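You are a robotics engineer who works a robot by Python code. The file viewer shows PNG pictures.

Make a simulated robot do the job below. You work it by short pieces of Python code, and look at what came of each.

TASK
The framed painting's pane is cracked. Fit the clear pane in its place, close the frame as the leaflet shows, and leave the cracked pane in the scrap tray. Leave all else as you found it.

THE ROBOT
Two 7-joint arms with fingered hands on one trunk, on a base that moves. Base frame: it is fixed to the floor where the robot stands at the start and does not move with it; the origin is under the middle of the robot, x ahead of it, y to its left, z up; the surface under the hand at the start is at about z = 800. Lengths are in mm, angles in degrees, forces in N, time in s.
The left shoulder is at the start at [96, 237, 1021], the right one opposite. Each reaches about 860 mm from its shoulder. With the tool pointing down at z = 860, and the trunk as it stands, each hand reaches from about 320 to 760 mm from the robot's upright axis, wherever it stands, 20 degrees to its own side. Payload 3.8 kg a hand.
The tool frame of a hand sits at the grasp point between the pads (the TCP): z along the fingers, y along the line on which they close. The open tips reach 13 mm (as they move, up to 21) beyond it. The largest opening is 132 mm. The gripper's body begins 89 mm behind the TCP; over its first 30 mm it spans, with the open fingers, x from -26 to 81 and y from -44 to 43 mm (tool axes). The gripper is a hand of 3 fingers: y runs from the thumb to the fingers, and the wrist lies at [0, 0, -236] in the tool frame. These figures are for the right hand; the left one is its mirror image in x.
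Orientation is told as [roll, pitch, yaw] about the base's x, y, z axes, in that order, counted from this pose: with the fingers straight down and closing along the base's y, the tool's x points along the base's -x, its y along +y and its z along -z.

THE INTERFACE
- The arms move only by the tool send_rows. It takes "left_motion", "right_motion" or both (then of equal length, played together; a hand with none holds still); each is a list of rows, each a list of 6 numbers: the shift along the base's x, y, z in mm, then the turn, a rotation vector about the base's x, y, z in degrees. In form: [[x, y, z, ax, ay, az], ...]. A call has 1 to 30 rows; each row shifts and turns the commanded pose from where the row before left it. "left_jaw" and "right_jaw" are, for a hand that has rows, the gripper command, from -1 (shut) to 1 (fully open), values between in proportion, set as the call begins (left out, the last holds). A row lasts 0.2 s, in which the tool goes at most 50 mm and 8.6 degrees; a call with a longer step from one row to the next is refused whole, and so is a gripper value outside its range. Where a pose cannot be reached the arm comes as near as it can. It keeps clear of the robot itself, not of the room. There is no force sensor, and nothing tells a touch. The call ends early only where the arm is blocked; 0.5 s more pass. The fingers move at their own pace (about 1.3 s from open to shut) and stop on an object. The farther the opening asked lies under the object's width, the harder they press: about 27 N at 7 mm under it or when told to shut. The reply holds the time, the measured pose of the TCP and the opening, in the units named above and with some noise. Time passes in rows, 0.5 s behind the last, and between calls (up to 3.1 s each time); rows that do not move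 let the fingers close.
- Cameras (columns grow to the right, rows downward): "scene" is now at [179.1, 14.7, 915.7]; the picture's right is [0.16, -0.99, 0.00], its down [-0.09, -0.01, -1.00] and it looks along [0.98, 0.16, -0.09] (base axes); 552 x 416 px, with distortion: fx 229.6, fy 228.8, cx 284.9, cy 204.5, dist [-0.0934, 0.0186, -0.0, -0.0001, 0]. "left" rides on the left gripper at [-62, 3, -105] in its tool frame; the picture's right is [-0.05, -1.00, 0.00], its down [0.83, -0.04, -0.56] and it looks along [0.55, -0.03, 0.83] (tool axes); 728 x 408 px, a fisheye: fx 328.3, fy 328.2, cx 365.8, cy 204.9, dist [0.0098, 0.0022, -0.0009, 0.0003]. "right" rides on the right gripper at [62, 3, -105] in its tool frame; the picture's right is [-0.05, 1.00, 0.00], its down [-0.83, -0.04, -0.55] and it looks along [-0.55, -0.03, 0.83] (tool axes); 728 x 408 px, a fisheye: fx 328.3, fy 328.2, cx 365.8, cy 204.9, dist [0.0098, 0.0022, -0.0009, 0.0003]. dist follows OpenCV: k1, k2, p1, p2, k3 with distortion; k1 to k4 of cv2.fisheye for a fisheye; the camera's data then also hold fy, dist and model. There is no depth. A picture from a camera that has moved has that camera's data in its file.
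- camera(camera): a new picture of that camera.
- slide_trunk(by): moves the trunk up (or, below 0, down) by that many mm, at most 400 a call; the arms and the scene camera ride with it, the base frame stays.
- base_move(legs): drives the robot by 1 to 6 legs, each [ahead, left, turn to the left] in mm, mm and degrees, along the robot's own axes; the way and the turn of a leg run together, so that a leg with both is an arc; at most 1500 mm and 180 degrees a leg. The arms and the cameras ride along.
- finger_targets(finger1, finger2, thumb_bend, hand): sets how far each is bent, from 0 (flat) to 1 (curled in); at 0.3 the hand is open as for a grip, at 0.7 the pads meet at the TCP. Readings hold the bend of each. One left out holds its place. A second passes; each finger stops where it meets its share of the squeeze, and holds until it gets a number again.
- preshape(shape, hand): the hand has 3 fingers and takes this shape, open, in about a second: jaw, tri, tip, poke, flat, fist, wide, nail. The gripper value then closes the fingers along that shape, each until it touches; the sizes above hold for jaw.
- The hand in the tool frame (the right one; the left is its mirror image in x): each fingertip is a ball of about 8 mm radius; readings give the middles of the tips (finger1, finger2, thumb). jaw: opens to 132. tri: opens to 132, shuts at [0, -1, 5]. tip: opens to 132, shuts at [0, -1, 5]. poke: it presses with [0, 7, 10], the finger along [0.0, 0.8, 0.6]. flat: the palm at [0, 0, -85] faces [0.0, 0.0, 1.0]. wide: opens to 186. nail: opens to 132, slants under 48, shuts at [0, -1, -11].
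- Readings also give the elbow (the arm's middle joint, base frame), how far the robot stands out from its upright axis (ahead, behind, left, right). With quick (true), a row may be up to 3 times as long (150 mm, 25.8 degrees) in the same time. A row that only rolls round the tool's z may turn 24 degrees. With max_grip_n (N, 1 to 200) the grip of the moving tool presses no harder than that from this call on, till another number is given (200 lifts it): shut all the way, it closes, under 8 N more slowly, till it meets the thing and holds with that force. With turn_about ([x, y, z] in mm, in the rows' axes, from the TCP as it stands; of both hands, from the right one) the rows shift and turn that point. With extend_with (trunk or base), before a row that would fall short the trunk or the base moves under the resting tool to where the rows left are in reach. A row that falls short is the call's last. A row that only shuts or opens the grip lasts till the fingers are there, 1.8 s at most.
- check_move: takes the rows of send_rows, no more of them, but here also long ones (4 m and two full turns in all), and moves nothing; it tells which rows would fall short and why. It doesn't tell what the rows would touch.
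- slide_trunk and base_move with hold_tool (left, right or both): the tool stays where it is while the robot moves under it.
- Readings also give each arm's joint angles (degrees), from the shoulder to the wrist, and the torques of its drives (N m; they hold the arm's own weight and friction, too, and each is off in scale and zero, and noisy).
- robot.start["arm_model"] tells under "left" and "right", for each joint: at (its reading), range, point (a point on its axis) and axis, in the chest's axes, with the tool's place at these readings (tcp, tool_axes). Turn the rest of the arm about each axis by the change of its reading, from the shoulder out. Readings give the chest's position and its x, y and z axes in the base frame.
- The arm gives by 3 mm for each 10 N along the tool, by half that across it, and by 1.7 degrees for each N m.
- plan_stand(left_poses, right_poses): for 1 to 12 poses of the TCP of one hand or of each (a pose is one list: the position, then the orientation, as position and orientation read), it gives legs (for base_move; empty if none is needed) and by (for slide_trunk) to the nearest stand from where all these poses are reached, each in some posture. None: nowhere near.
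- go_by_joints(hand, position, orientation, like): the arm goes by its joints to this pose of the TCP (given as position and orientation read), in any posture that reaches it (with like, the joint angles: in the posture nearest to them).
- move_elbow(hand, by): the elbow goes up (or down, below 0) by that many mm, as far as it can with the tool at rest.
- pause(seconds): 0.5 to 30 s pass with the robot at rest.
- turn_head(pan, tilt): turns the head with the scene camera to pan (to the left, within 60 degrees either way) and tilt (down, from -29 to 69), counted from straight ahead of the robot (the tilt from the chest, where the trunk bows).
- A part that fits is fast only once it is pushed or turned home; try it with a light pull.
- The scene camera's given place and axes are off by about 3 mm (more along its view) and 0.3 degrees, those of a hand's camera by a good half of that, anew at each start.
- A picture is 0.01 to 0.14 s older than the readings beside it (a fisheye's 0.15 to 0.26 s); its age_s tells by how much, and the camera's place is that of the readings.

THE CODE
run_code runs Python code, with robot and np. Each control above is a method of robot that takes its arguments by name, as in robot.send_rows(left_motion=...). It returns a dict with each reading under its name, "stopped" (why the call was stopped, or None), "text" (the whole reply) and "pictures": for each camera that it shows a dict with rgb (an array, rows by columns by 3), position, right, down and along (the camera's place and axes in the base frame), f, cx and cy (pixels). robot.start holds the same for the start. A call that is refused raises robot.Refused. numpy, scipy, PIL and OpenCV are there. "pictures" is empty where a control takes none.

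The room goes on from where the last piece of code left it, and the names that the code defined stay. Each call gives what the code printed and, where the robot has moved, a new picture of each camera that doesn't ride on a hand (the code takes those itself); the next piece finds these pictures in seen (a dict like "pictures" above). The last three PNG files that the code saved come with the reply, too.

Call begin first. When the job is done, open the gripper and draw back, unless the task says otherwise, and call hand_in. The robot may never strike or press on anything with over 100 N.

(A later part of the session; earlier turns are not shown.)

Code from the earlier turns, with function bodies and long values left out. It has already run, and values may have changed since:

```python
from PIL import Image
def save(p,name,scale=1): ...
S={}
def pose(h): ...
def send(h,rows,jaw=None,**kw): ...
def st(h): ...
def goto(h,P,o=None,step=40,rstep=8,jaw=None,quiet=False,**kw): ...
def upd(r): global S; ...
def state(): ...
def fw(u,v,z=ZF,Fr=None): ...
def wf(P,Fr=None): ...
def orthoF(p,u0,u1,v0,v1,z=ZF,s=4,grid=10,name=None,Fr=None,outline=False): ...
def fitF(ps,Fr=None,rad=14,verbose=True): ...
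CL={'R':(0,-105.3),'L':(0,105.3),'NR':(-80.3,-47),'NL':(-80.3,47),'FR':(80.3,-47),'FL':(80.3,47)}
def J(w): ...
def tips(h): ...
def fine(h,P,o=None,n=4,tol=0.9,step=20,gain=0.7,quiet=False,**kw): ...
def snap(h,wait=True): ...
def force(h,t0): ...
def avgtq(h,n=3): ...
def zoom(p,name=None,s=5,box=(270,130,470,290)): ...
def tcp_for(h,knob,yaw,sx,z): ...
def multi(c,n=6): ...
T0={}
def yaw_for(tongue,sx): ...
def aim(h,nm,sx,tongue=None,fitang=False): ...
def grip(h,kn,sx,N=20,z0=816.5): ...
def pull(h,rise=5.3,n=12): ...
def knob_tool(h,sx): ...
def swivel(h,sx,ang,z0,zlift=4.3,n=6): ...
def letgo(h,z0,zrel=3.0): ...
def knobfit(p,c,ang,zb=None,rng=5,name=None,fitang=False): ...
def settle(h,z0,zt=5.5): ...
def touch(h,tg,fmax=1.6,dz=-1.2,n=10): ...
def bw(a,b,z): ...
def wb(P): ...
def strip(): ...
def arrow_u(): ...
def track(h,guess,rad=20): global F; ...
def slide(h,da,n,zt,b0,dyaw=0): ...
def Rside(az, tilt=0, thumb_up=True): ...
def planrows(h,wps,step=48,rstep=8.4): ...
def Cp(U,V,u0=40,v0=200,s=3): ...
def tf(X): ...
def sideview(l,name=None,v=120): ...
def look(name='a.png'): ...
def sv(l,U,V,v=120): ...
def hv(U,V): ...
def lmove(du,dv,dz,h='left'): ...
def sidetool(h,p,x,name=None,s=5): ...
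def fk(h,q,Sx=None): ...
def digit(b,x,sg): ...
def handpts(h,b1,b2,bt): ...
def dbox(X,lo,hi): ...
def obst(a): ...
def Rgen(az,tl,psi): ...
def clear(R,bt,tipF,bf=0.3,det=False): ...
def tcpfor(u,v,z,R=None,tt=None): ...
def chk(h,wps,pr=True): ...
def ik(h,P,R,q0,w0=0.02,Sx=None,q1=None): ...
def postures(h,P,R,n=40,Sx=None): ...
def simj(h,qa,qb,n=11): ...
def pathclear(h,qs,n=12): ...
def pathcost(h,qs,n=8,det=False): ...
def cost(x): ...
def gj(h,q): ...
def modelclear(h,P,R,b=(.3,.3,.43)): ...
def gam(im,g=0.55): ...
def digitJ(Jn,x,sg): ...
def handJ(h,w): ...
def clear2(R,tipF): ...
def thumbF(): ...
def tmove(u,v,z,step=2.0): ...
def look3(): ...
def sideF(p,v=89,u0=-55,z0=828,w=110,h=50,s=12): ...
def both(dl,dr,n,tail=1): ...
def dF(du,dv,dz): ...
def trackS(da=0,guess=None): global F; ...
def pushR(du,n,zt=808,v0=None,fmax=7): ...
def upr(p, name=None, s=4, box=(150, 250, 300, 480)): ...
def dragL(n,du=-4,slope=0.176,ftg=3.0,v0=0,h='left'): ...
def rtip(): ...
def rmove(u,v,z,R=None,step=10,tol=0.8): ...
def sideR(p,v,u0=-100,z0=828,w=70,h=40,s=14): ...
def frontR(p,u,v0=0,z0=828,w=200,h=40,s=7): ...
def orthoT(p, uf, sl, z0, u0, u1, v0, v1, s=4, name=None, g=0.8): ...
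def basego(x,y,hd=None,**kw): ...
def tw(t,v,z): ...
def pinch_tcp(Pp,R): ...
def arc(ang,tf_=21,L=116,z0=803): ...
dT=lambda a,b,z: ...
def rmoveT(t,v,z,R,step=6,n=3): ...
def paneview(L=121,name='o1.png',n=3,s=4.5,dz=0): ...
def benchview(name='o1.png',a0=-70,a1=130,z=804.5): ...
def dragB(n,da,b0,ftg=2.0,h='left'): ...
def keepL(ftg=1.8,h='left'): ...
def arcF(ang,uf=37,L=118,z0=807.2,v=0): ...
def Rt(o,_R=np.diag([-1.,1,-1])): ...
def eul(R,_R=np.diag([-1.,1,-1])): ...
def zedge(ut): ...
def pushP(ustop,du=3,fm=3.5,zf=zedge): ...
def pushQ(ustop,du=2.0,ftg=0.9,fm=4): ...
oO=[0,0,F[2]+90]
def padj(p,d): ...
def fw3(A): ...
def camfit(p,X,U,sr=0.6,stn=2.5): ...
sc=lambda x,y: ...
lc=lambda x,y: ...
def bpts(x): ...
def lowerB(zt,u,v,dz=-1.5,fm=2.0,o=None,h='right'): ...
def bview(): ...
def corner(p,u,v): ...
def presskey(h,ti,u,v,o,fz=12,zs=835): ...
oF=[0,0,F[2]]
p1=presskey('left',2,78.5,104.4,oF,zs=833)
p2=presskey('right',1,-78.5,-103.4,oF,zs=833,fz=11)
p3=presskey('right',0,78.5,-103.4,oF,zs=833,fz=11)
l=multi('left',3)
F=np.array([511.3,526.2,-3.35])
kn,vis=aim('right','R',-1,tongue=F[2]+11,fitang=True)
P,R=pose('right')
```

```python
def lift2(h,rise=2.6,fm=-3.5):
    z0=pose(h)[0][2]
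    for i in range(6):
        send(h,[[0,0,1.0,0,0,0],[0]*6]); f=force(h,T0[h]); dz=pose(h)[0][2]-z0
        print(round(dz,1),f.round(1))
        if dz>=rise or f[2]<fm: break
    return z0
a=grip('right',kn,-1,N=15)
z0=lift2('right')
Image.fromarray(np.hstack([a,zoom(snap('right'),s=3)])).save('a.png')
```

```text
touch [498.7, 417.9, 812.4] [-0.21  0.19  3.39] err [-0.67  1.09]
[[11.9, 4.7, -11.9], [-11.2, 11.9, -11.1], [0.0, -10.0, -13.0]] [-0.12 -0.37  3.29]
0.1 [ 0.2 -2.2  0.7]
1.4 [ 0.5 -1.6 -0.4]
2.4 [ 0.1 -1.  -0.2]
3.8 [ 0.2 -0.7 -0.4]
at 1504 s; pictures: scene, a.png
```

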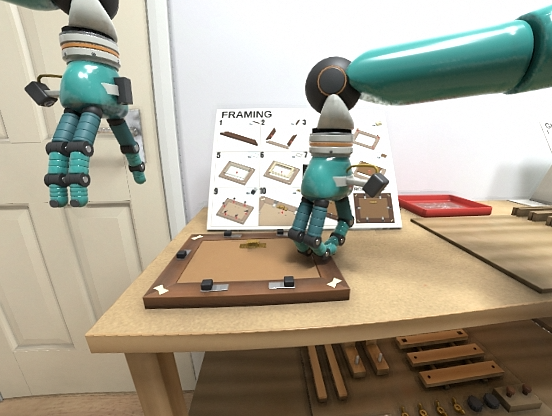

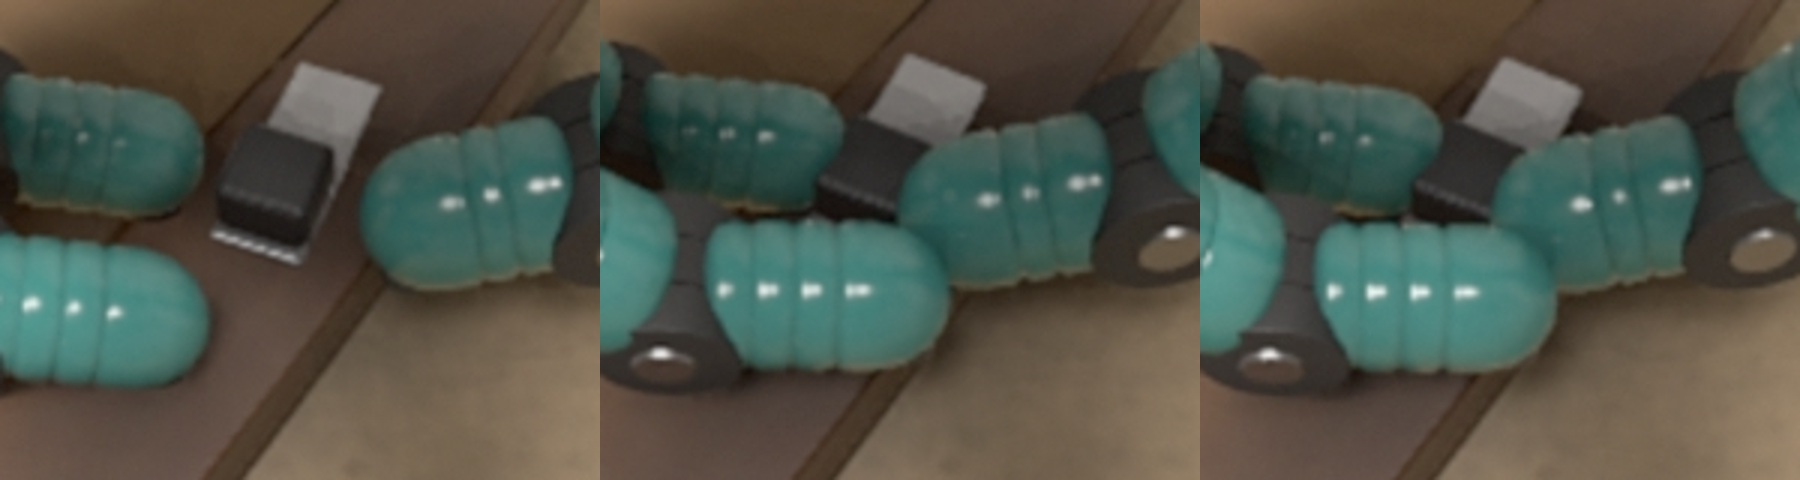

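```python
swivel('right',-1,78,z0,zlift=3.0)
def clipview(h,nm,name='a.png',z=819.5,other=True):
    state(); p=multi(h,3); u,v=CL[nm]
    a=gam(orthoF(p,u-32,u+32,v-32,v+32,z=z,s=9,grid=10),0.7)
    o='left' if h=='right' else 'right'; ims=[a]
    if other: ims.append(gam(orthoF(multi(o,3),u-32,u+32,v-32,v+32,z=z,s=9,grid=10),0.7))
    Image.fromarray(np.hstack(ims)).save(name); return p
p=clipview('right','R')
```

```text
[0.3, -0.2, 47.5] [ 0.44  0.52 -0.59] 3.2 [-0.09 -1.77  1.74]
[0.1, -0.3, 60.6] [-1.47  0.24  0.02] 3.8 [ 1.27 -1.15  0.58]
[0.1, -0.3, 73.7] [ 0.34  0.46 -0.88] 2.9 [-0.25  0.07  1.16]
[0.2, -0.4, 86.8] [ 0.81 -0.34 -1.27] 2.5 [0.66 0.09 0.44]
[0.3, -0.3, 99.5] [ 1.22 -0.69  0.52] 4.3 [0.66 0.59 0.38]
[0.2, -0.2, 112.9] [ 0.09 -1.16 -0.49] 3.3 [ 1.37  0.54 -0.02]
at 1509 s; pictures: scene, a.png
```

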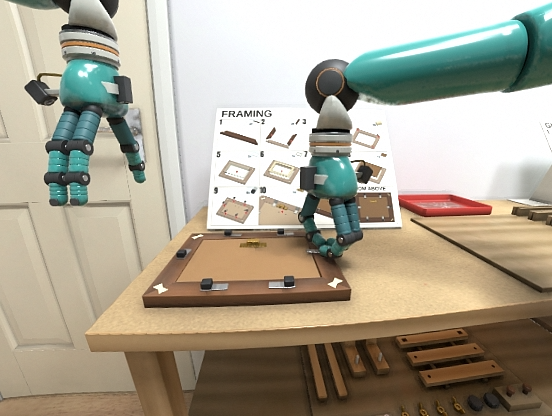

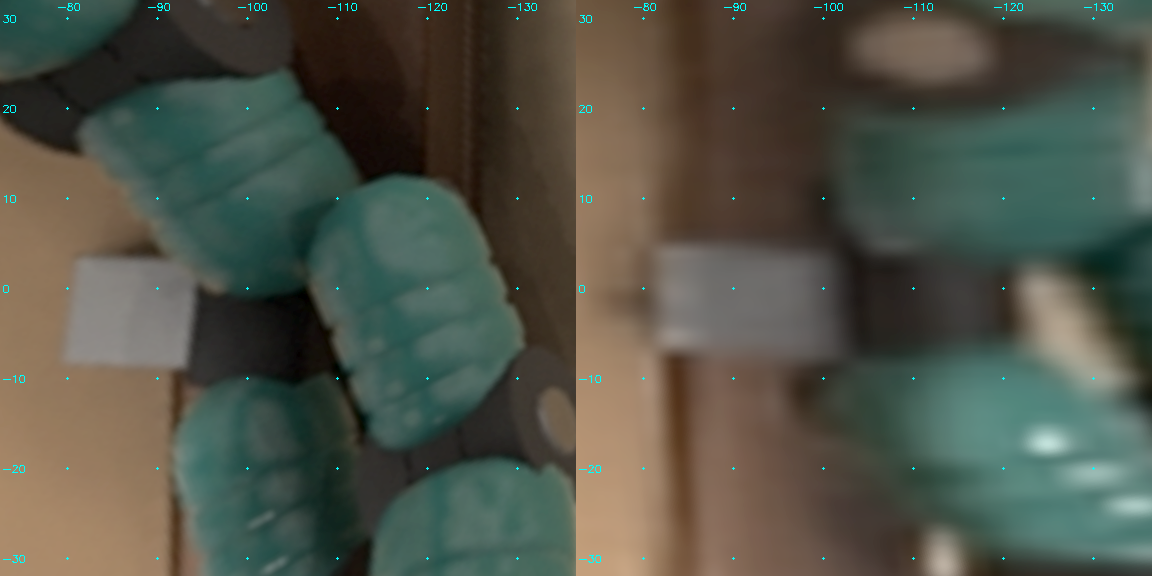

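```python
def trim(h,sx,ang):
    P,R=pose(h); kt=knob_tool(h,sx)
    send(h,[[0,0,0,0,0,ang],[0]*6],turn_about=list(map(float,R@kt)))
def pushdown(h,z0,fz=9,dz=-0.9,n=14):
    for i in range(n):
        f=force(h,T0[h]); c=np.clip(0.15*f[:2],-0.4,0.4)
        send(h,[[c[0],c[1],dz,0,0,0],[0]*6]); f=force(h,T0[h]); print(round(pose(h)[0][2]-z0,1),f.round(1))
        if f[2]>fz: break
trim('right',-1,2.0)
pushdown('right',z0)
p=clipview('right','R',z=817.7)
```

```text
0.6 [ 0.2 -0.1  1.4]
0.2 [ 0.1 -0.2  2.1]
0.1 [0.7 0.8 3.7]
0.8 [-0.  -0.5  5.8]
0.6 [-0.1 -0.9  7.2]
0.4 [-0.4 -0.9  9.3]
at 1513 s; pictures: scene, a.png
```

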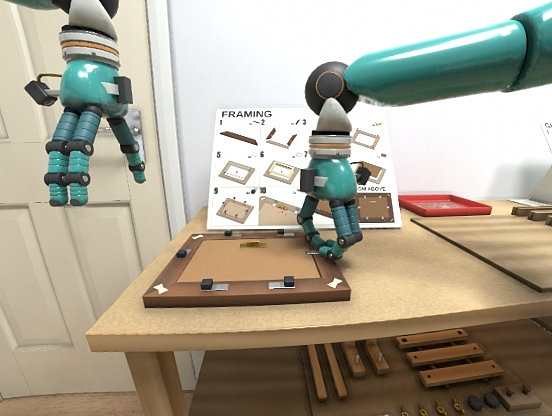

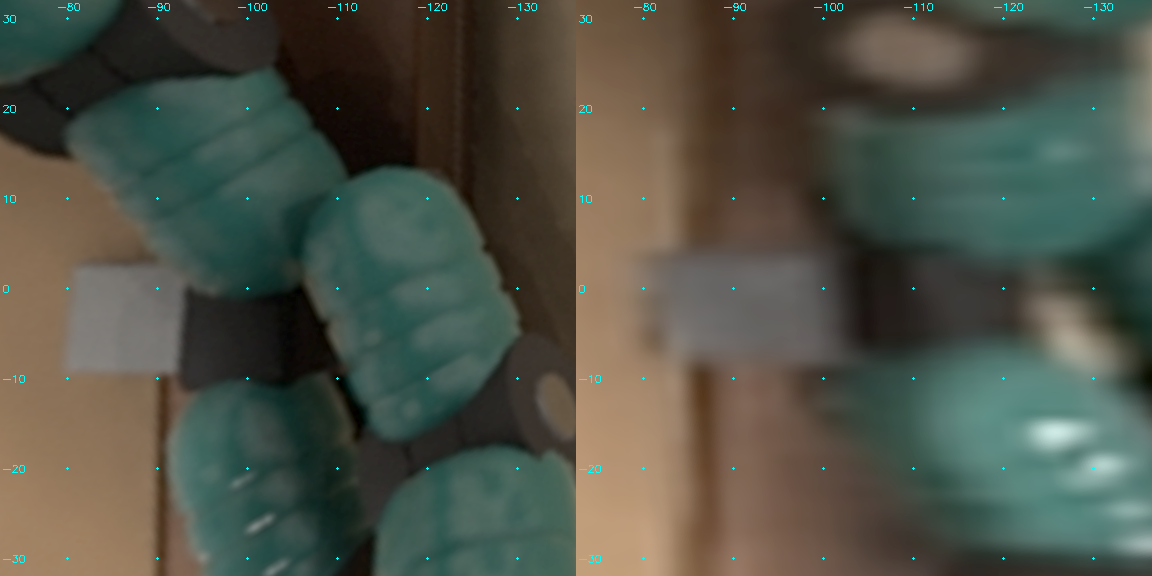

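```python
def release(h):
    for i in range(6):
        f=force(h,T0[h])
        if f[2]<2: break
        send(h,[[0,0,1.2,0,0,0],[0]*6])
    send(h,[[0]*6],jaw=J(22)); state()
    send(h,[[0,0,5,0,0,0]]*4+[[0]*6]); state()
kc=pose('right')[0]+pose('right')[1]@knob_tool('right',-1); print(kc)
release('right')
kn,sc_,vis=knobfit(snap('right'),fw(*CL['R']),F[2]+90,fitang=True); print(kn,wf(kn),kn[2]-F[2])
s=multi('scene',4); a=np.array(Image.fromarray(s['rgb'][220:310,230:370]).resize((746,480),Image.BICUBIC))
Image.fromarray(np.hstack([vis,a])).save('a.png')
send('right',[[0]*6],jaw=-1,max_grip_n=20); state(); print(S['right_fingertips']); st('right')
```

```text
[503.56 419.78 824.23]
[501.84 422.73  89.65] [  -3.39 -103.85] 93.0
[[12.2, 0.6, -12.2], [-11.8, 1.4, -11.8], [0.2, -3.9, -13.7]]
right 1520.5 [507.0, 415.2, 832.6] [0.2, -0.3, 114.7] w 0.3 q [104.8, 51.3, -79.0, 97.4, 90.2, -82.3, -138.9] elb [360.6, 157.0, 1107.7]
at 1521 s; pictures: scene, a.png
```

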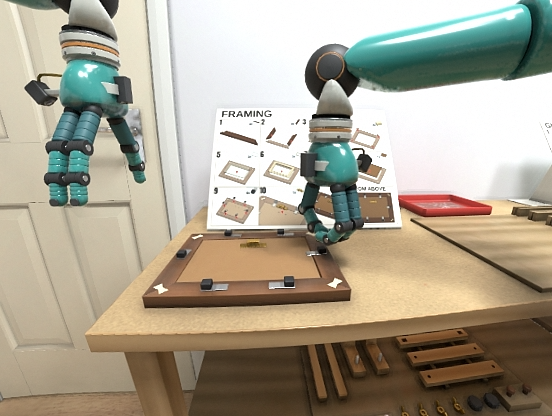

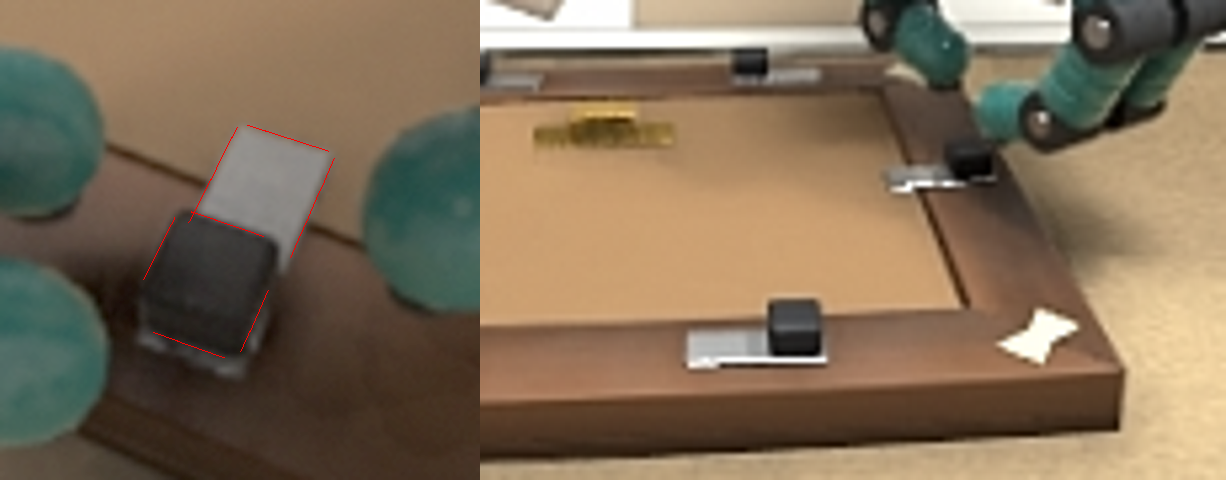

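```python
def pressknob(h,xy,fz=15,zs=826.5):
    P,R=pose(h); o=[0,0,S[h+'_orientation'][2]]
    tg=np.r_[xy[:2],zs]-Rt(o)@np.array([0,-1.0,0])
    fine(h,tg,o,step=6,n=4,tol=0.8,quiet=True); T0[h]=avgtq(h,2); log=[]
    for i in range(18):
        f=force(h,T0[h]); e=(tg-pose(h)[0])[:2]*(0.5 if f[2]<1.5 else 0)
        send(h,[[e[0],e[1],-1.1,0,0,0],[0]*6]); f=force(h,T0[h]); log.append((round(float(pose(h)[0][2]),1),round(float(f[2]),1)))
        if f[2]>fz or pose(h)[0][2]<817: break
    print(log,f.round(1),S[h+'_fingertips'])
    a=zoom(snap(h),s=3); s=multi('scene',3)
    send(h,[[0,0,2.5,0,0,0]]*5+[[0]*6]); return a,s
a,s=pressknob('right',(kc[:2]+kn[:2])/2)
b=np.array(Image.fromarray(s['rgb'][220:310,230:370]).resize((746,480),Image.BICUBIC))
Image.fromarray(np.hstack([a,b])).save('a.png')
```

```text
[(826.3, 0.6), (824.5, 1.3), (822.6, -0.1), (822.5, 1.1), (821.4, 0.5), (821.3, 2.6), (821.1, 4.2), (819.1, 5.4), (818.8, 7.9), (818.8, 7.6), (818.6, 11.5), (820.2, 13.5), (820.0, 13.8), (819.8, 15.7)] [-1.9 -0.6 15.7] [[11.9, 0.6, -14.3], [-11.8, 1.4, -14.6], [-0.2, -2.8, -15.3]]
at 1540 s; pictures: scene, a.png
```

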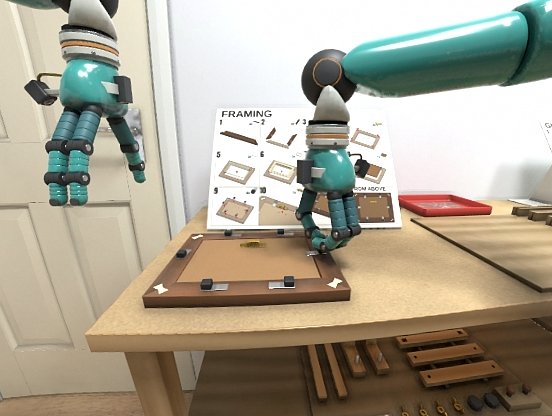

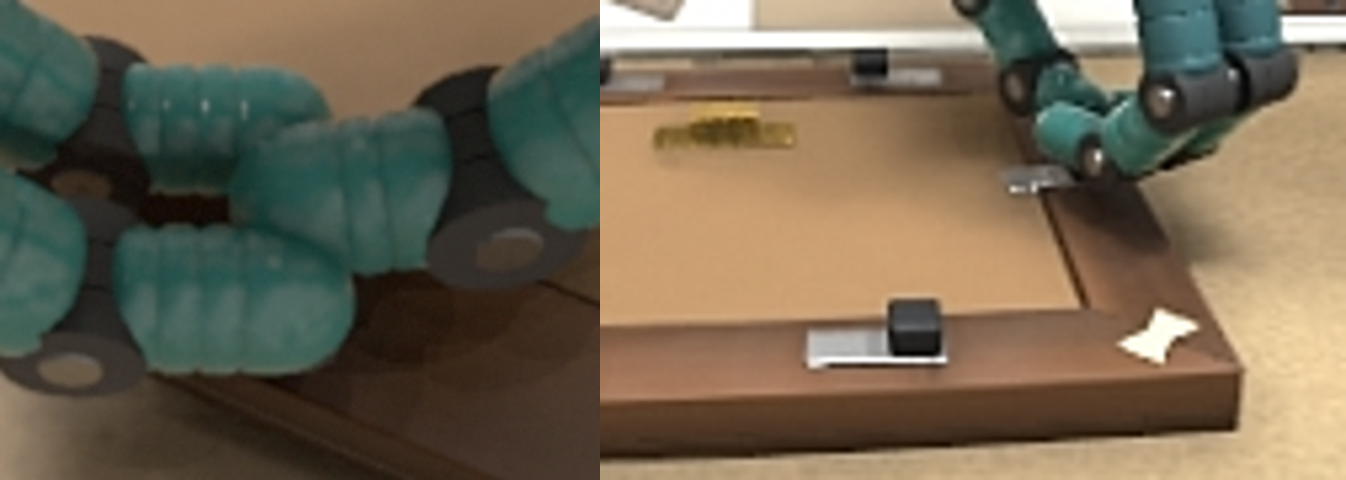

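```python
def holdB(h,u,v,fz=9,w=60):
    if S[h+'_shape']!='jaw': upd(robot.preshape(shape='jaw',hand=h))
    o=[0,0,F[2]+90]
    goto(h,fw(u,v,880),o,jaw=J(w),quiet=True,step=30); goto(h,fw(u,v,836),o,step=15,quiet=True); fine(h,fw(u,v,832),o,quiet=True)
    T0[h]=avgtq(h,2)
    for i in range(12):
        send(h,[[0,0,-1.5,0,0,0],[0]*6]); f=force(h,T0[h])
        if f[2]>fz: break
    print('hold',S[h+'_position'],f.round(1))
def testpull(h,kn,sx,fm=-2.8):
    y=yaw_for(kn[2],sx)
    send(h,[[0]*6],jaw=J(22)); fine(h,tcp_for(h,kn,y,sx,829),[0,0,y],step=6,n=2,quiet=True)
    a=grip(h,kn,sx,N=15)
    z0=pose(h)[0][2]; log=[]
    for i in range(12):
        f=force(h,T0[h]); c=np.clip(0.15*f[:2],-0.4,0.4)
        send(h,[[c[0],c[1],0.6,0,0,0],[0]*6,[0]*6]); f=force(h,T0[h]); dz=pose(h)[0][2]-z0; log.append((round(float(dz),1),round(float(f[2]),1)))
        if f[2]<fm or dz>3.5: break
    print('pull',log)
    for i in range(8):
        send(h,[[0,0,-0.8,0,0,0],[0]*6]); f=force(h,T0[h])
        if f[2]>1.0: break
    print('back',round(pose(h)[0][2]-z0,1),f.round(1))
    return a,log
holdB('left',-15,55)
a,log=testpull('right',np.r_[(kc[:2]+kn[:2])/2,F[2]+90],-1)
Image.fromarray(a).save('a.png')
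```

```text
hold [500.8, 581.0, 828.4] [-0.6  2.3 12.4]
touch [505.7, 415.6, 811.3] [0.86 0.17 2.31] err [1.08 0.05]
[[12.0, 5.0, -13.0], [-11.1, 11.8, -10.7], [0.3, -12.8, -13.4]] [-0.3  -0.46  2.31]
pull [(0.3, 1.8), (0.5, 1.5), (0.5, 0.6), (0.8, 0.6), (0.4, -1.2), (0.5, -1.7), (1.6, -3.8)]
back 2.0 [-1.1 -1.3  2.7]
at 1575 s; pictures: scene, a.png
```

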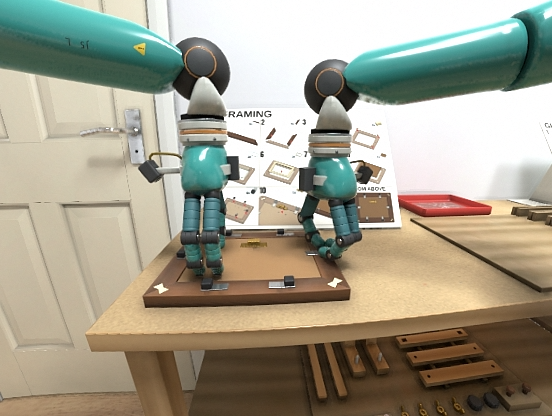

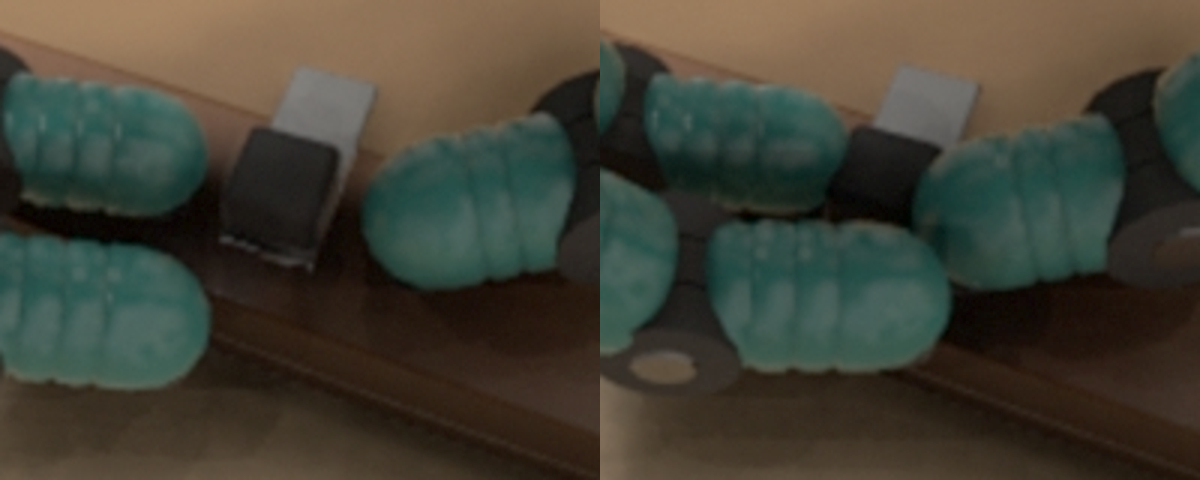

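```python
def repress(h,sx,kn=None,fz=14):
    kc=pose(h)[0]+pose(h)[1]@knob_tool(h,sx)
    release(h)
    k2,sc_,vis=knobfit(snap(h),kc,S[h+'_orientation'][2]+(205.8 if sx>0 else -25.8),fitang=True)
    print('knob',wf(k2).round(1),'ang',round((k2[2]-F[2]+180)%360-180,1),'kc',wf(kc).round(1))
    send(h,[[0]*6],jaw=-1,max_grip_n=20); state()
    xy=(kc[:2]+k2[:2])/2
    a,s=pressknob(h,xy,fz=fz)
    return np.r_[xy,k2[2]],vis
k2,vis1=repress('right',-1)
send('right',[[0,0,10,0,0,0]]*3)
kn,vis=aim('right','NR',-1,tongue=F[2]+90,fitang=True); st('right')
Image.fromarray(np.hstack([vis1,vis])).save('a.png')
P,R=pose('right'); chk('right',[(P-[0,0,14],Rt([0,0,70])),(P-[0,0,14],Rt([0,0,20]))])
```

```text
knob [  -2.1 -103.7] ang 93.4 kc [  -3.3 -106.7]
[(824.9, 0.7), (823.8, 0.6), (823.3, -0.1), (822.4, 0.2), (822.7, 0.9), (822.3, 0.7), (819.8, 3.3), (819.7, 5.3), (819.6, 7.5), (819.5, 9.2), (819.4, 11.5), (819.9, 12.5), (819.9, 13.3), (819.6, 17.2)] [-3.9 -2.5 17.2] [[11.4, 1.5, -13.3], [-12.5, 0.7, -13.5], [0.0, -3.3, -15.6]]
NR [427.1  485.98  83.15] [-81.7  -45.07] 1.463857498732404 yaw 112.44999999999999
right 1603.7 [428.5, 476.8, 830.1] [0.0, -0.2, 112.8] w 31.9 q [105.9, 45.7, -80.0, 110.1, 87.5, -82.5, -118.3] elb [370.9, 189.3, 1103.9]
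3 every row is in reach
at 1604 s; pictures: scene, a.png
```

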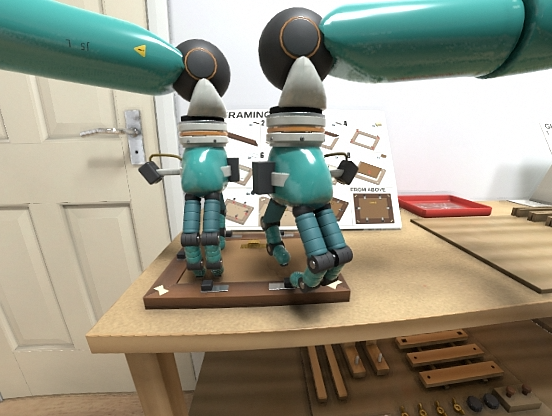

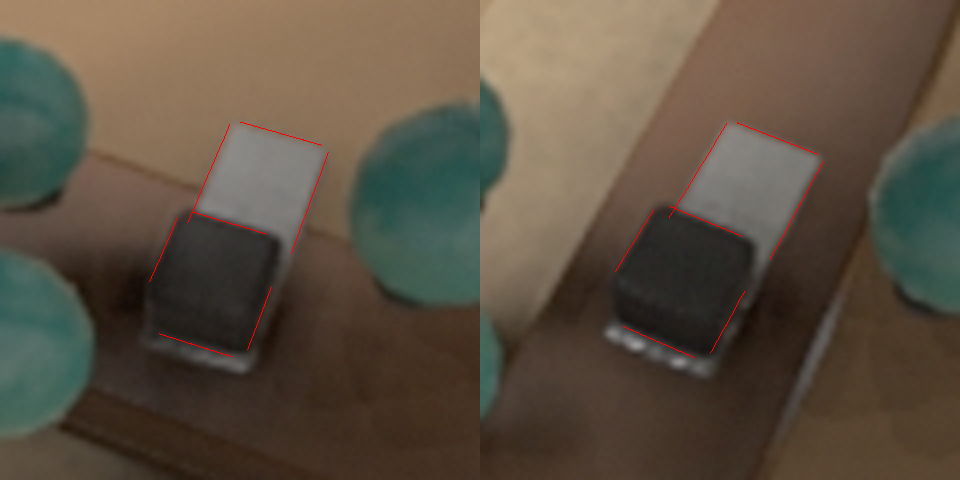

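```python
a=grip('right',kn,-1,N=15)
z0=lift2('right')
b=zoom(snap('right'),s=3)
swivel('right',-1,-(kn[2]-F[2])+1.5,z0,zlift=3.0)
Image.fromarray(np.hstack([a,b])).save('b.png')
p=clipview('right','NR',z=820.5)
```

```text
touch [427.9, 479.8, 812.3] [0.61 0.3  1.69] err [-0.77 -0.37]
[[11.9, 5.3, -12.1], [-11.5, 12.3, -11.5], [0.3, -12.3, -12.0]] [-0.1  -0.13  1.74]
0.1 [1.  0.3 2. ]
1.8 [1.2 0.6 0. ]
2.1 [0.6 0.1 0.9]
0.4 [ 1.4  0.1 -0.4]
3.5 [ 2.2  0.6 -2.4]
[0.1, -0.2, 94.3] [ 2.08 -0.19  0.13] 3.9 [-0.04  0.01  0.62]
[-0.1, -0.2, 80.2] [ 1.92  0.17 -1.08] 2.7 [ 1.89  0.39 -1.29]
[0.3, -0.2, 65.8] [-0.41  0.14 -0.07] 3.7 [ 2.53 -1.22  0.2 ]
[0.1, -0.3, 52.3] [-0.04  0.01 -1.26] 2.5 [ 1.4  -0.33  0.87]
[0.1, -0.4, 37.8] [ 0.87 -0.3   0.25] 4.0 [ 0.85 -0.28  0.14]
[0.3, 0.0, 23.6] [-0.2  -0.14 -0.29] 3.5 [ 1.4   0.25 -0.72]
at 1624 s; pictures: scene, b.png, a.png
```

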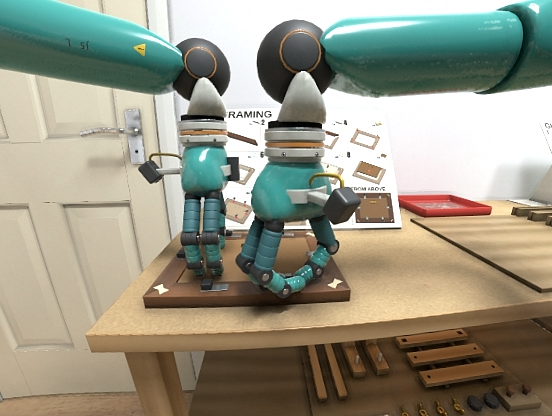

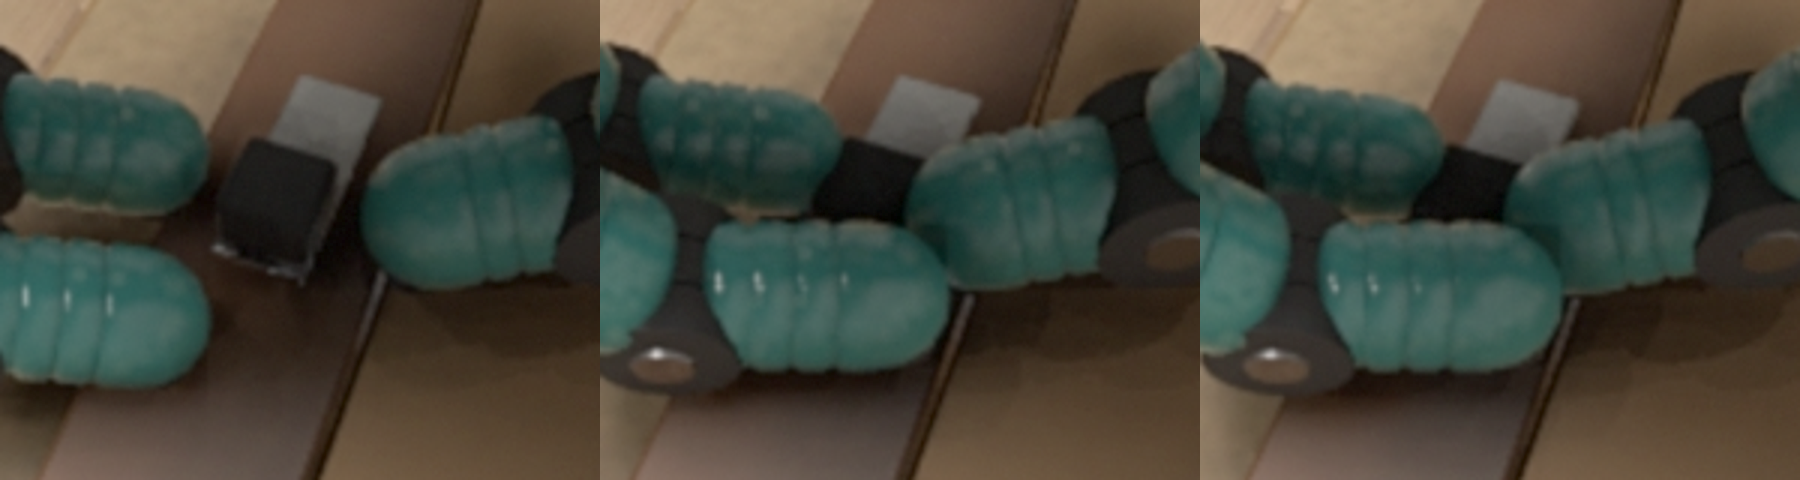

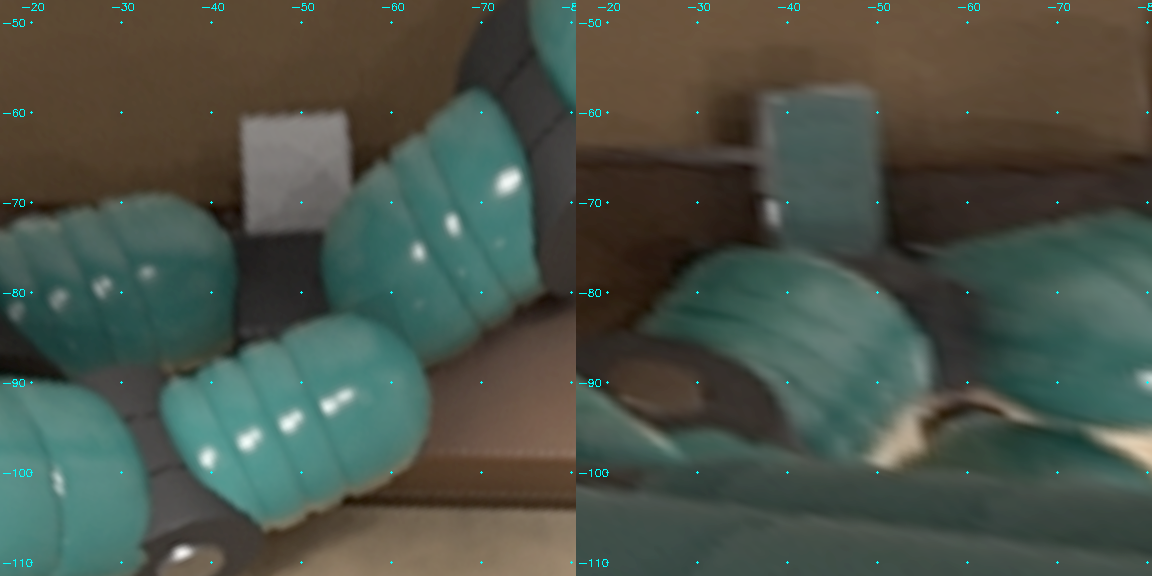

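```python
def finishclip(h,sx,z0,tr):
    trim(h,sx,tr); pushdown(h,z0,fz=5)
    k2,vis1=repress(h,sx)
    a,log=testpull(h,k2,sx)
    k3,vis2=repress(h,sx)
    send(h,[[0,0,10,0,0,0]]*3)
    Image.fromarray(np.hstack([vis1,a,vis2])).save('a.png'); return k3
k3=finishclip('right',-1,z0,-2.5)
```

```text
2.0 [ 0.3 -0.2 -0.2]
1.9 [ 1.1 -0.3  1.8]
1.8 [ 0.2 -0.7  4.2]
1.6 [ 0.8 -2.6  6.4]
knob [-81.8 -50.4] ang 0.6 kc [-80.9 -46.7]
[(826.3, 0.2), (824.2, 0.6), (823.7, 0.5), (823.1, -0.4), (822.5, -1.0), (822.1, 1.5), (820.1, 3.3), (819.9, 4.0), (820.4, 7.2), (820.3, 7.9), (820.2, 9.8), (819.9, 11.8), (819.6, 14.0), (819.6, 14.1)] [-2.  -0.2 14.1] [[12.1, 1.2, -13.8], [-11.6, 0.7, -14.2], [0.0, -2.9, -14.8]]
touch [421.5, 481.2, 813.2] [-0.66  0.82  4.02] err [-0.1   0.69]
[[11.5, 8.6, -8.9], [-12.3, 11.6, -10.9], [-0.3, -13.4, -12.8]] [-2.73  2.06  3.35]
pull [(0.2, 2.2), (0.2, 1.7), (0.3, -0.2), (2.0, -0.5), (2.0, -0.6), (2.2, -3.4)]
back 1.9 [-2.   0.2  1.7]
knob [-82.7 -49.3] ang 0.7 kc [-81.1 -47.4]
[(823.9, 1.0), (823.4, 0.6), (822.7, 1.2), (822.1, 0.1), (821.0, 0.6), (820.7, 3.4), (820.6, 4.3), (820.9, 5.8), (820.7, 7.7), (820.5, 9.9), (819.9, 12.2), (819.5, 13.7), (819.4, 16.4)] [-0.6 -0.  16.4] [[11.8, 1.4, -13.8], [-11.8, 0.3, -14.9], [0.1, -2.6, -15.2]]
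at 1699 s; pictures: scene
```

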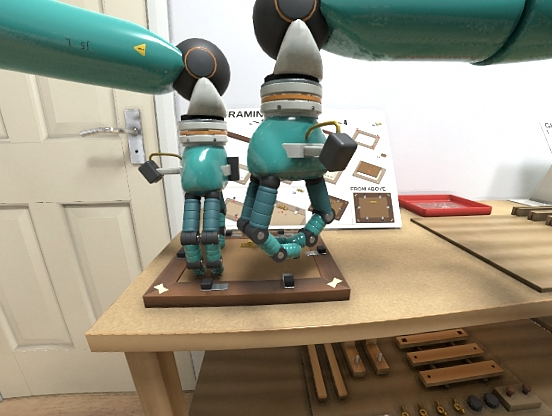

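```python
import os; print(os.path.abspath('a.png'),Image.open('a.png').size)
Image.open('a.png').resize((1620,360)).save('b.png')
kn,vis=aim('right','FR',+1,tongue=F[2]-90,fitang=True); st('right')
Image.fromarray(vis).save('c.png')
P,R=pose('right'); chk('right',[(P-[0,0,14],Rt([0,0,15])),(P-[0,0,14],Rt([0,0,-32]))])
```

```text
/workdir/runs/start0/a.png (2160, 480)
FR [586.58 473.39 -96.85] [ 78.24 -48.32] 1.3796007959110965 yaw 60.85000000000002
right 1704.9 [589.3, 480.6, 828.4] [-0.4, 0.2, 60.9] w 31.2 q [107.2, 32.0, -76.9, 65.9, 88.6, -85.2, -97.1] elb [390.8, 260.5, 1088.2]
4 every row is in reach
at 1705 s; pictures: scene, b.png, c.png
```

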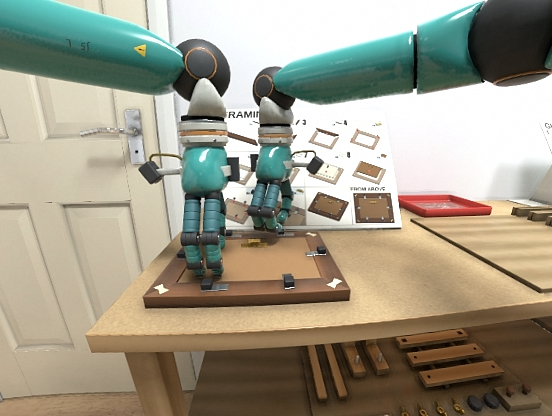

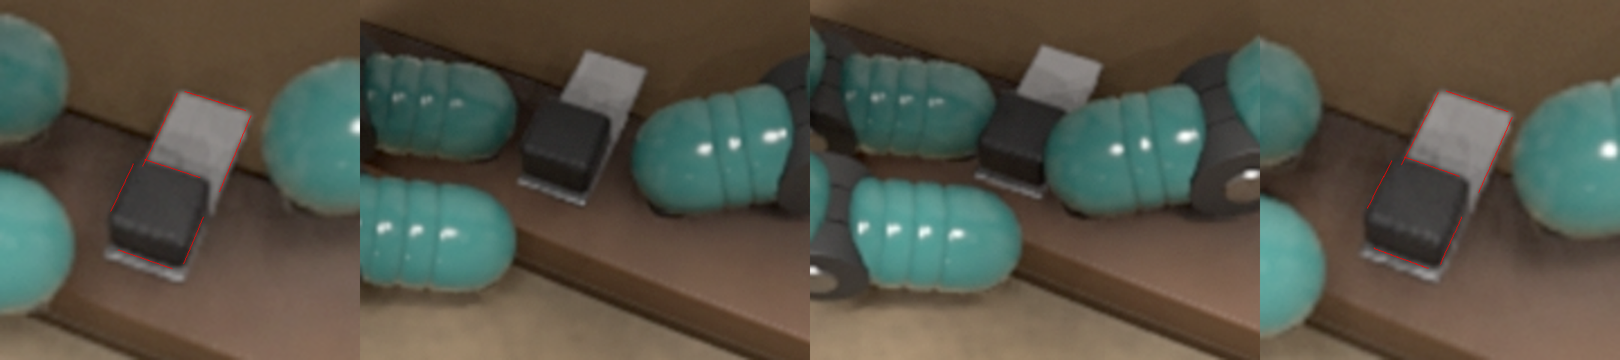

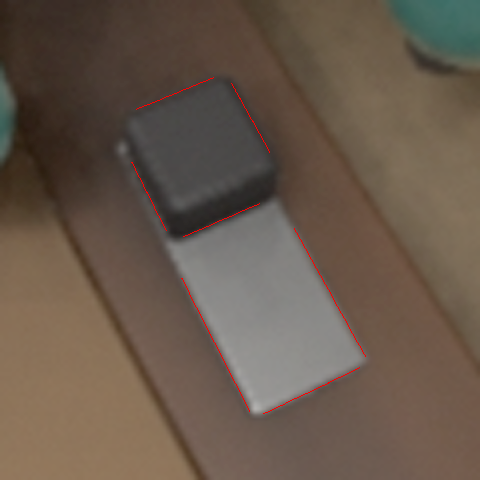

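```python
a=grip('right',kn,+1,N=15)
z0=lift2('right')
b=zoom(snap('right'),s=3)
swivel('right',+1,-180-(kn[2]-F[2]),z0,zlift=3.0)
Image.fromarray(np.hstack([a,b])).save('b.png')
p=clipview('right','FR',z=820.5)
```

```text
touch [589.2, 479.3, 812.7] [-0.96  0.64  4.33] err [-0.28  0.65]
[[11.9, 12.5, -10.8], [-12.0, 5.0, -11.6], [0.0, -14.2, -12.3]] [-1.01  0.65  3.43]
0.4 [0.6 0.  3.5]
-0.2 [1.2 0.3 1.1]
1.5 [-0.5 -0.6  0.5]
2.6 [ 0.3 -0.1  0.3]
2.6 [ 0.7 -0.1  0.5]
2.9 [0.9 0.1 0.4]
[0.0, 0.3, 43.1] [-1.32 -0.97  1.3 ] 4.2 [ 0.06 -0.24  1.71]
[-0.1, 0.2, 28.6] [-0.88  0.32  0.09] 3.0 [-0.83 -1.18  1.81]
[-0.2, 0.1, 14.3] [0.02 1.37 0.98] 3.9 [-0.4  -0.43  0.95]
[0.0, -0.1, -0.4] [-0.51  0.89  0.06] 3.0 [-0.05  0.35  0.26]
[0.0, -0.2, -14.7] [-1.06 -0.21  0.45] 3.4 [-0.25  0.44  1.03]
[-0.1, 0.1, -29.1] [ 0.44 -0.02 -0.72] 2.2 [-1.58  0.12  1.13]
at 1722 s; pictures: scene, b.png, a.png
```

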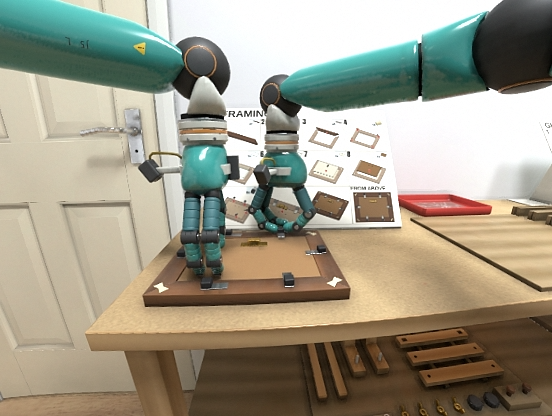

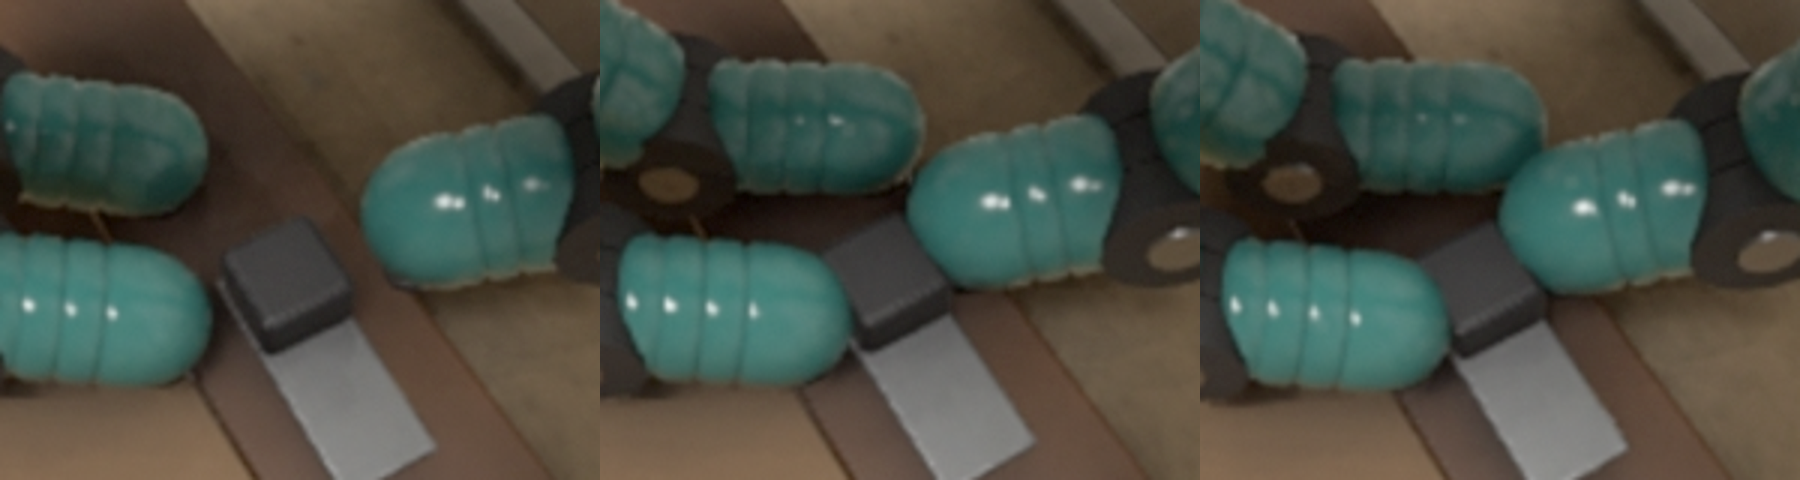

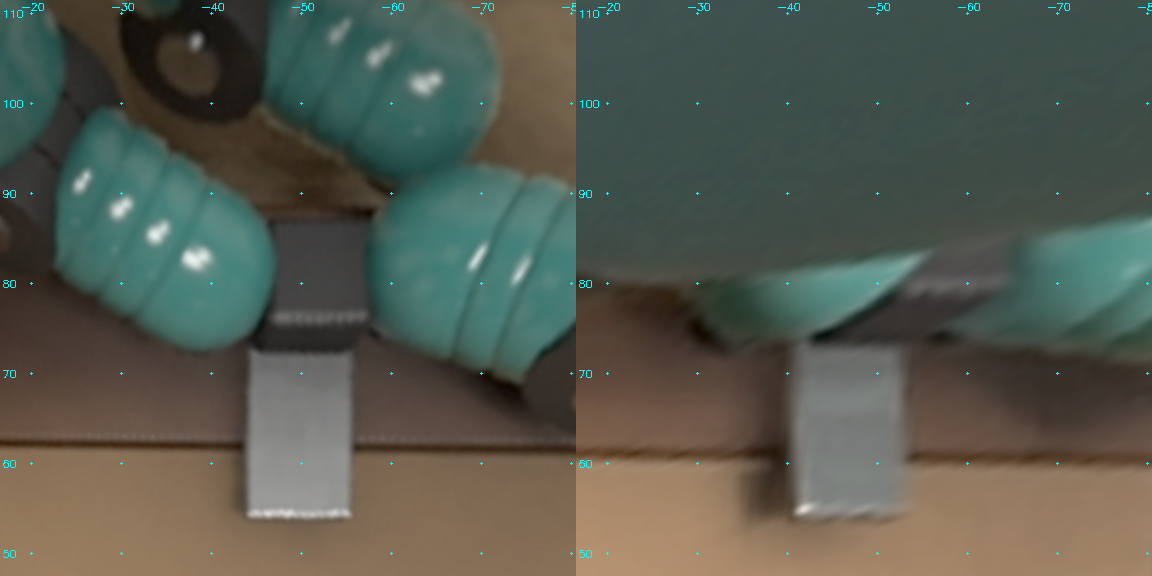

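```python
def finishclip(h,sx,z0,tr):
    if abs(tr)>0.4: trim(h,sx,tr)
    pushdown(h,z0,fz=5)
    k2,vis1=repress(h,sx)
    a,log=testpull(h,k2,sx)
    k3,vis2=repress(h,sx)
    send(h,[[0,0,10,0,0,0]]*3)
    Image.fromarray(np.hstack([vis1,a,vis2])).resize((1620,360)).save('a.png'); return k3
k3=finishclip('right',+1,z0,0)
```

```text
2.0 [-0.  -0.2  1.2]
1.2 [-0.4  0.1  1.5]
1.2 [-0.7 -1.3  4.6]
1.0 [ 0.  -1.   5.7]
knob [ 76.7 -50.5] ang -179.9 kc [ 78.8 -49.2]
[(825.6, 0.7), (824.3, 1.1), (823.2, 0.8), (822.1, 0.6), (821.0, 0.8), (822.3, 3.3), (822.1, 3.9), (821.9, 5.7), (821.8, 7.7), (820.4, 9.5), (820.0, 10.6), (819.9, 12.4), (819.3, 14.5)] [ 0.3  0.2 14.5] [[11.0, 1.3, -13.9], [-12.0, 1.2, -14.4], [-0.3, -2.6, -15.3]]
touch [591.3, 471.1, 813.3] [-0.98  0.06  2.96] err [-0.16  1.77]
[[12.2, 12.8, -11.0], [-11.6, 4.7, -12.9], [0.5, -11.2, -13.2]] [0.07 0.41 3.  ]
pull [(0.2, 3.3), (0.4, 1.7), (0.4, 1.4), (1.7, -0.1), (1.8, -1.6), (1.8, -1.4), (2.2, -3.6)]
back 2.2 [0.7 0.3 1.3]
knob [ 78.1 -51.1] ang -179.9 kc [ 79.1 -48.8]
[(826.1, 0.8), (824.8, 0.2), (823.1, 0.8), (823.2, 0.9), (820.8, 0.2), (820.5, 1.1), (820.2, 3.0), (820.0, 5.1), (820.9, 7.3), (820.8, 8.1), (820.7, 11.0), (820.4, 12.8), (820.0, 14.6)] [ 2.3 -0.2 14.6] [[12.1, 0.6, -13.8], [-11.7, 1.1, -13.1], [-0.2, -2.4, -14.7]]
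at 1795 s; pictures: scene, a.png
```

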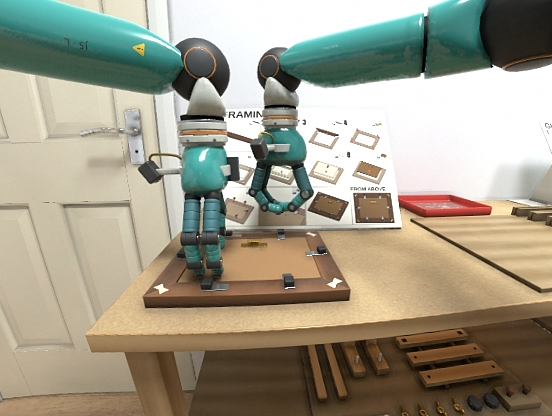

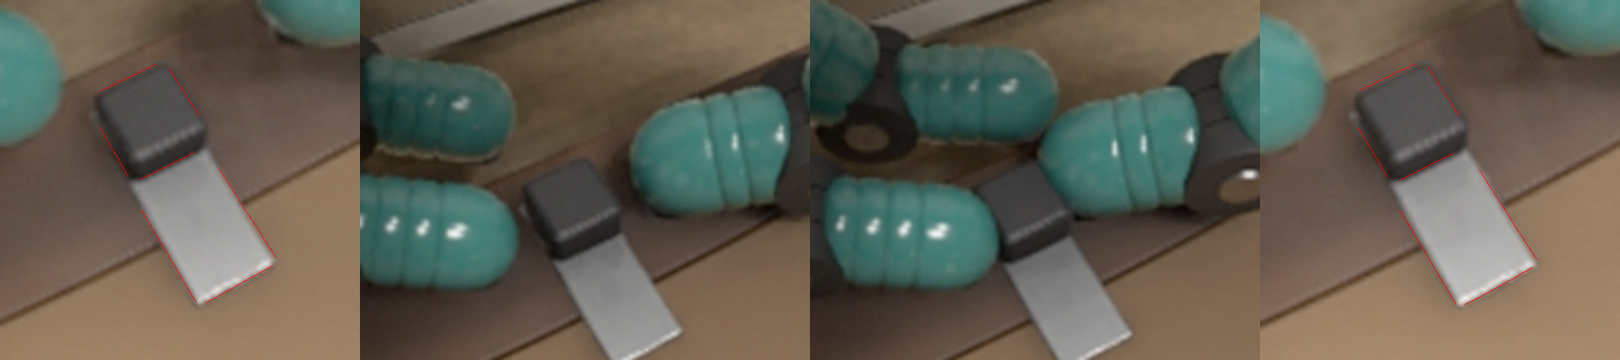

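```python
send('left',[[0,0,3,0,0,0]]*3+[[0,0,15,0,0,0]]*3)
goto('left',fw(-10,130,885),oO,step=25,quiet=True)
goto('right',fw(0,-75,885),[0,0,40],step=25,quiet=True)
holdB('right',-15,-58)
kn,vis=aim('left','L',+1,tongue=F[2],fitang=True); st('left')
Image.fromarray(vis).save('a.png')
P,R=pose('left'); chk('left',[(P-[0,0,14],Rt([0,0,105])),(P-[0,0,14],Rt([0,0,58]))])
```

```text
hold [494.1, 470.3, 829.5] [-1.1  0.  10.6]
L [516.91 630.02  -6.35] [ -0.47 103.97] 1.6949359558054244 yaw 150.85
left 1818.0 [511.3, 633.1, 827.8] [0.1, -0.3, 150.7] w 32.5 q [105.3, 55.7, -81.7, 100.9, -89.1, 80.1, 132.3] elb [389.5, 901.1, 1115.5]
4 every row is in reach
at 1818 s; pictures: scene, a.png
```

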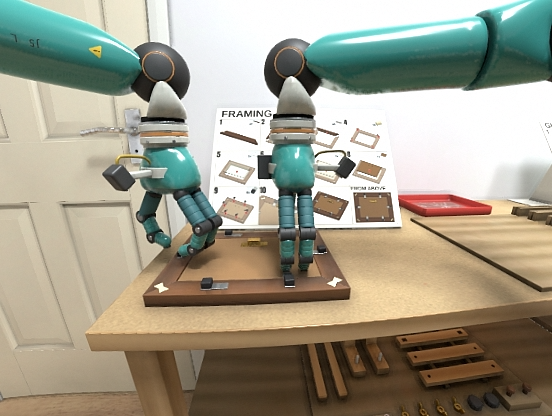

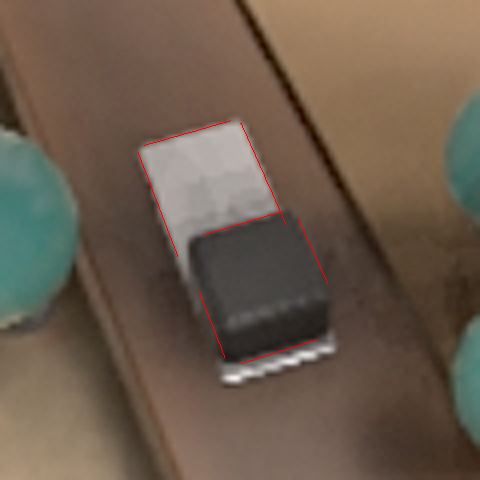

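```python
a=grip('left',kn,+1,N=15)
z0=lift2('left')
b=zoom(snap('left'),s=3)
swivel('left',+1,-90-(kn[2]-F[2]),z0,zlift=3.0)
Image.fromarray(np.hstack([a,b])).save('b.png')
p=clipview('left','L',z=820.5)
```

```text
touch [511.8, 632.2, 812.9] [0.66 0.53 2.42] err [ 0.19 -0.68]
[[-11.4, 6.5, -10.4], [11.8, 11.0, -11.5], [0.4, -16.5, -12.4]] [-0.01  0.33  3.05]
1.5 [1.7 2.3 1.6]
1.6 [0.3 3.  1.3]
2.8 [-0.2  1.7 -1.1]
[0.0, 0.0, 133.3] [-0.98  0.24 -1.78] 1.4 [0.75 1.79 2.41]
[0.0, 0.1, 118.8] [-0.4  -0.26 -0.97] 2.2 [-0.07  1.76  0.71]
[0.0, 0.0, 104.4] [0.31 0.92 2.12] 5.3 [-1.5   0.78  0.42]
[0.0, 0.1, 89.8] [0.68 0.27 0.73] 3.9 [-0.73  1.08  1.98]
[-0.1, 0.1, 75.3] [-0.07  0.97 -1.07] 2.1 [0.02 0.43 1.26]
[0.0, 0.1, 60.9] [ 0.4   1.32 -0.27] 2.9 [0.8  0.64 0.7 ]
at 1834 s; pictures: scene, b.png, a.png
```

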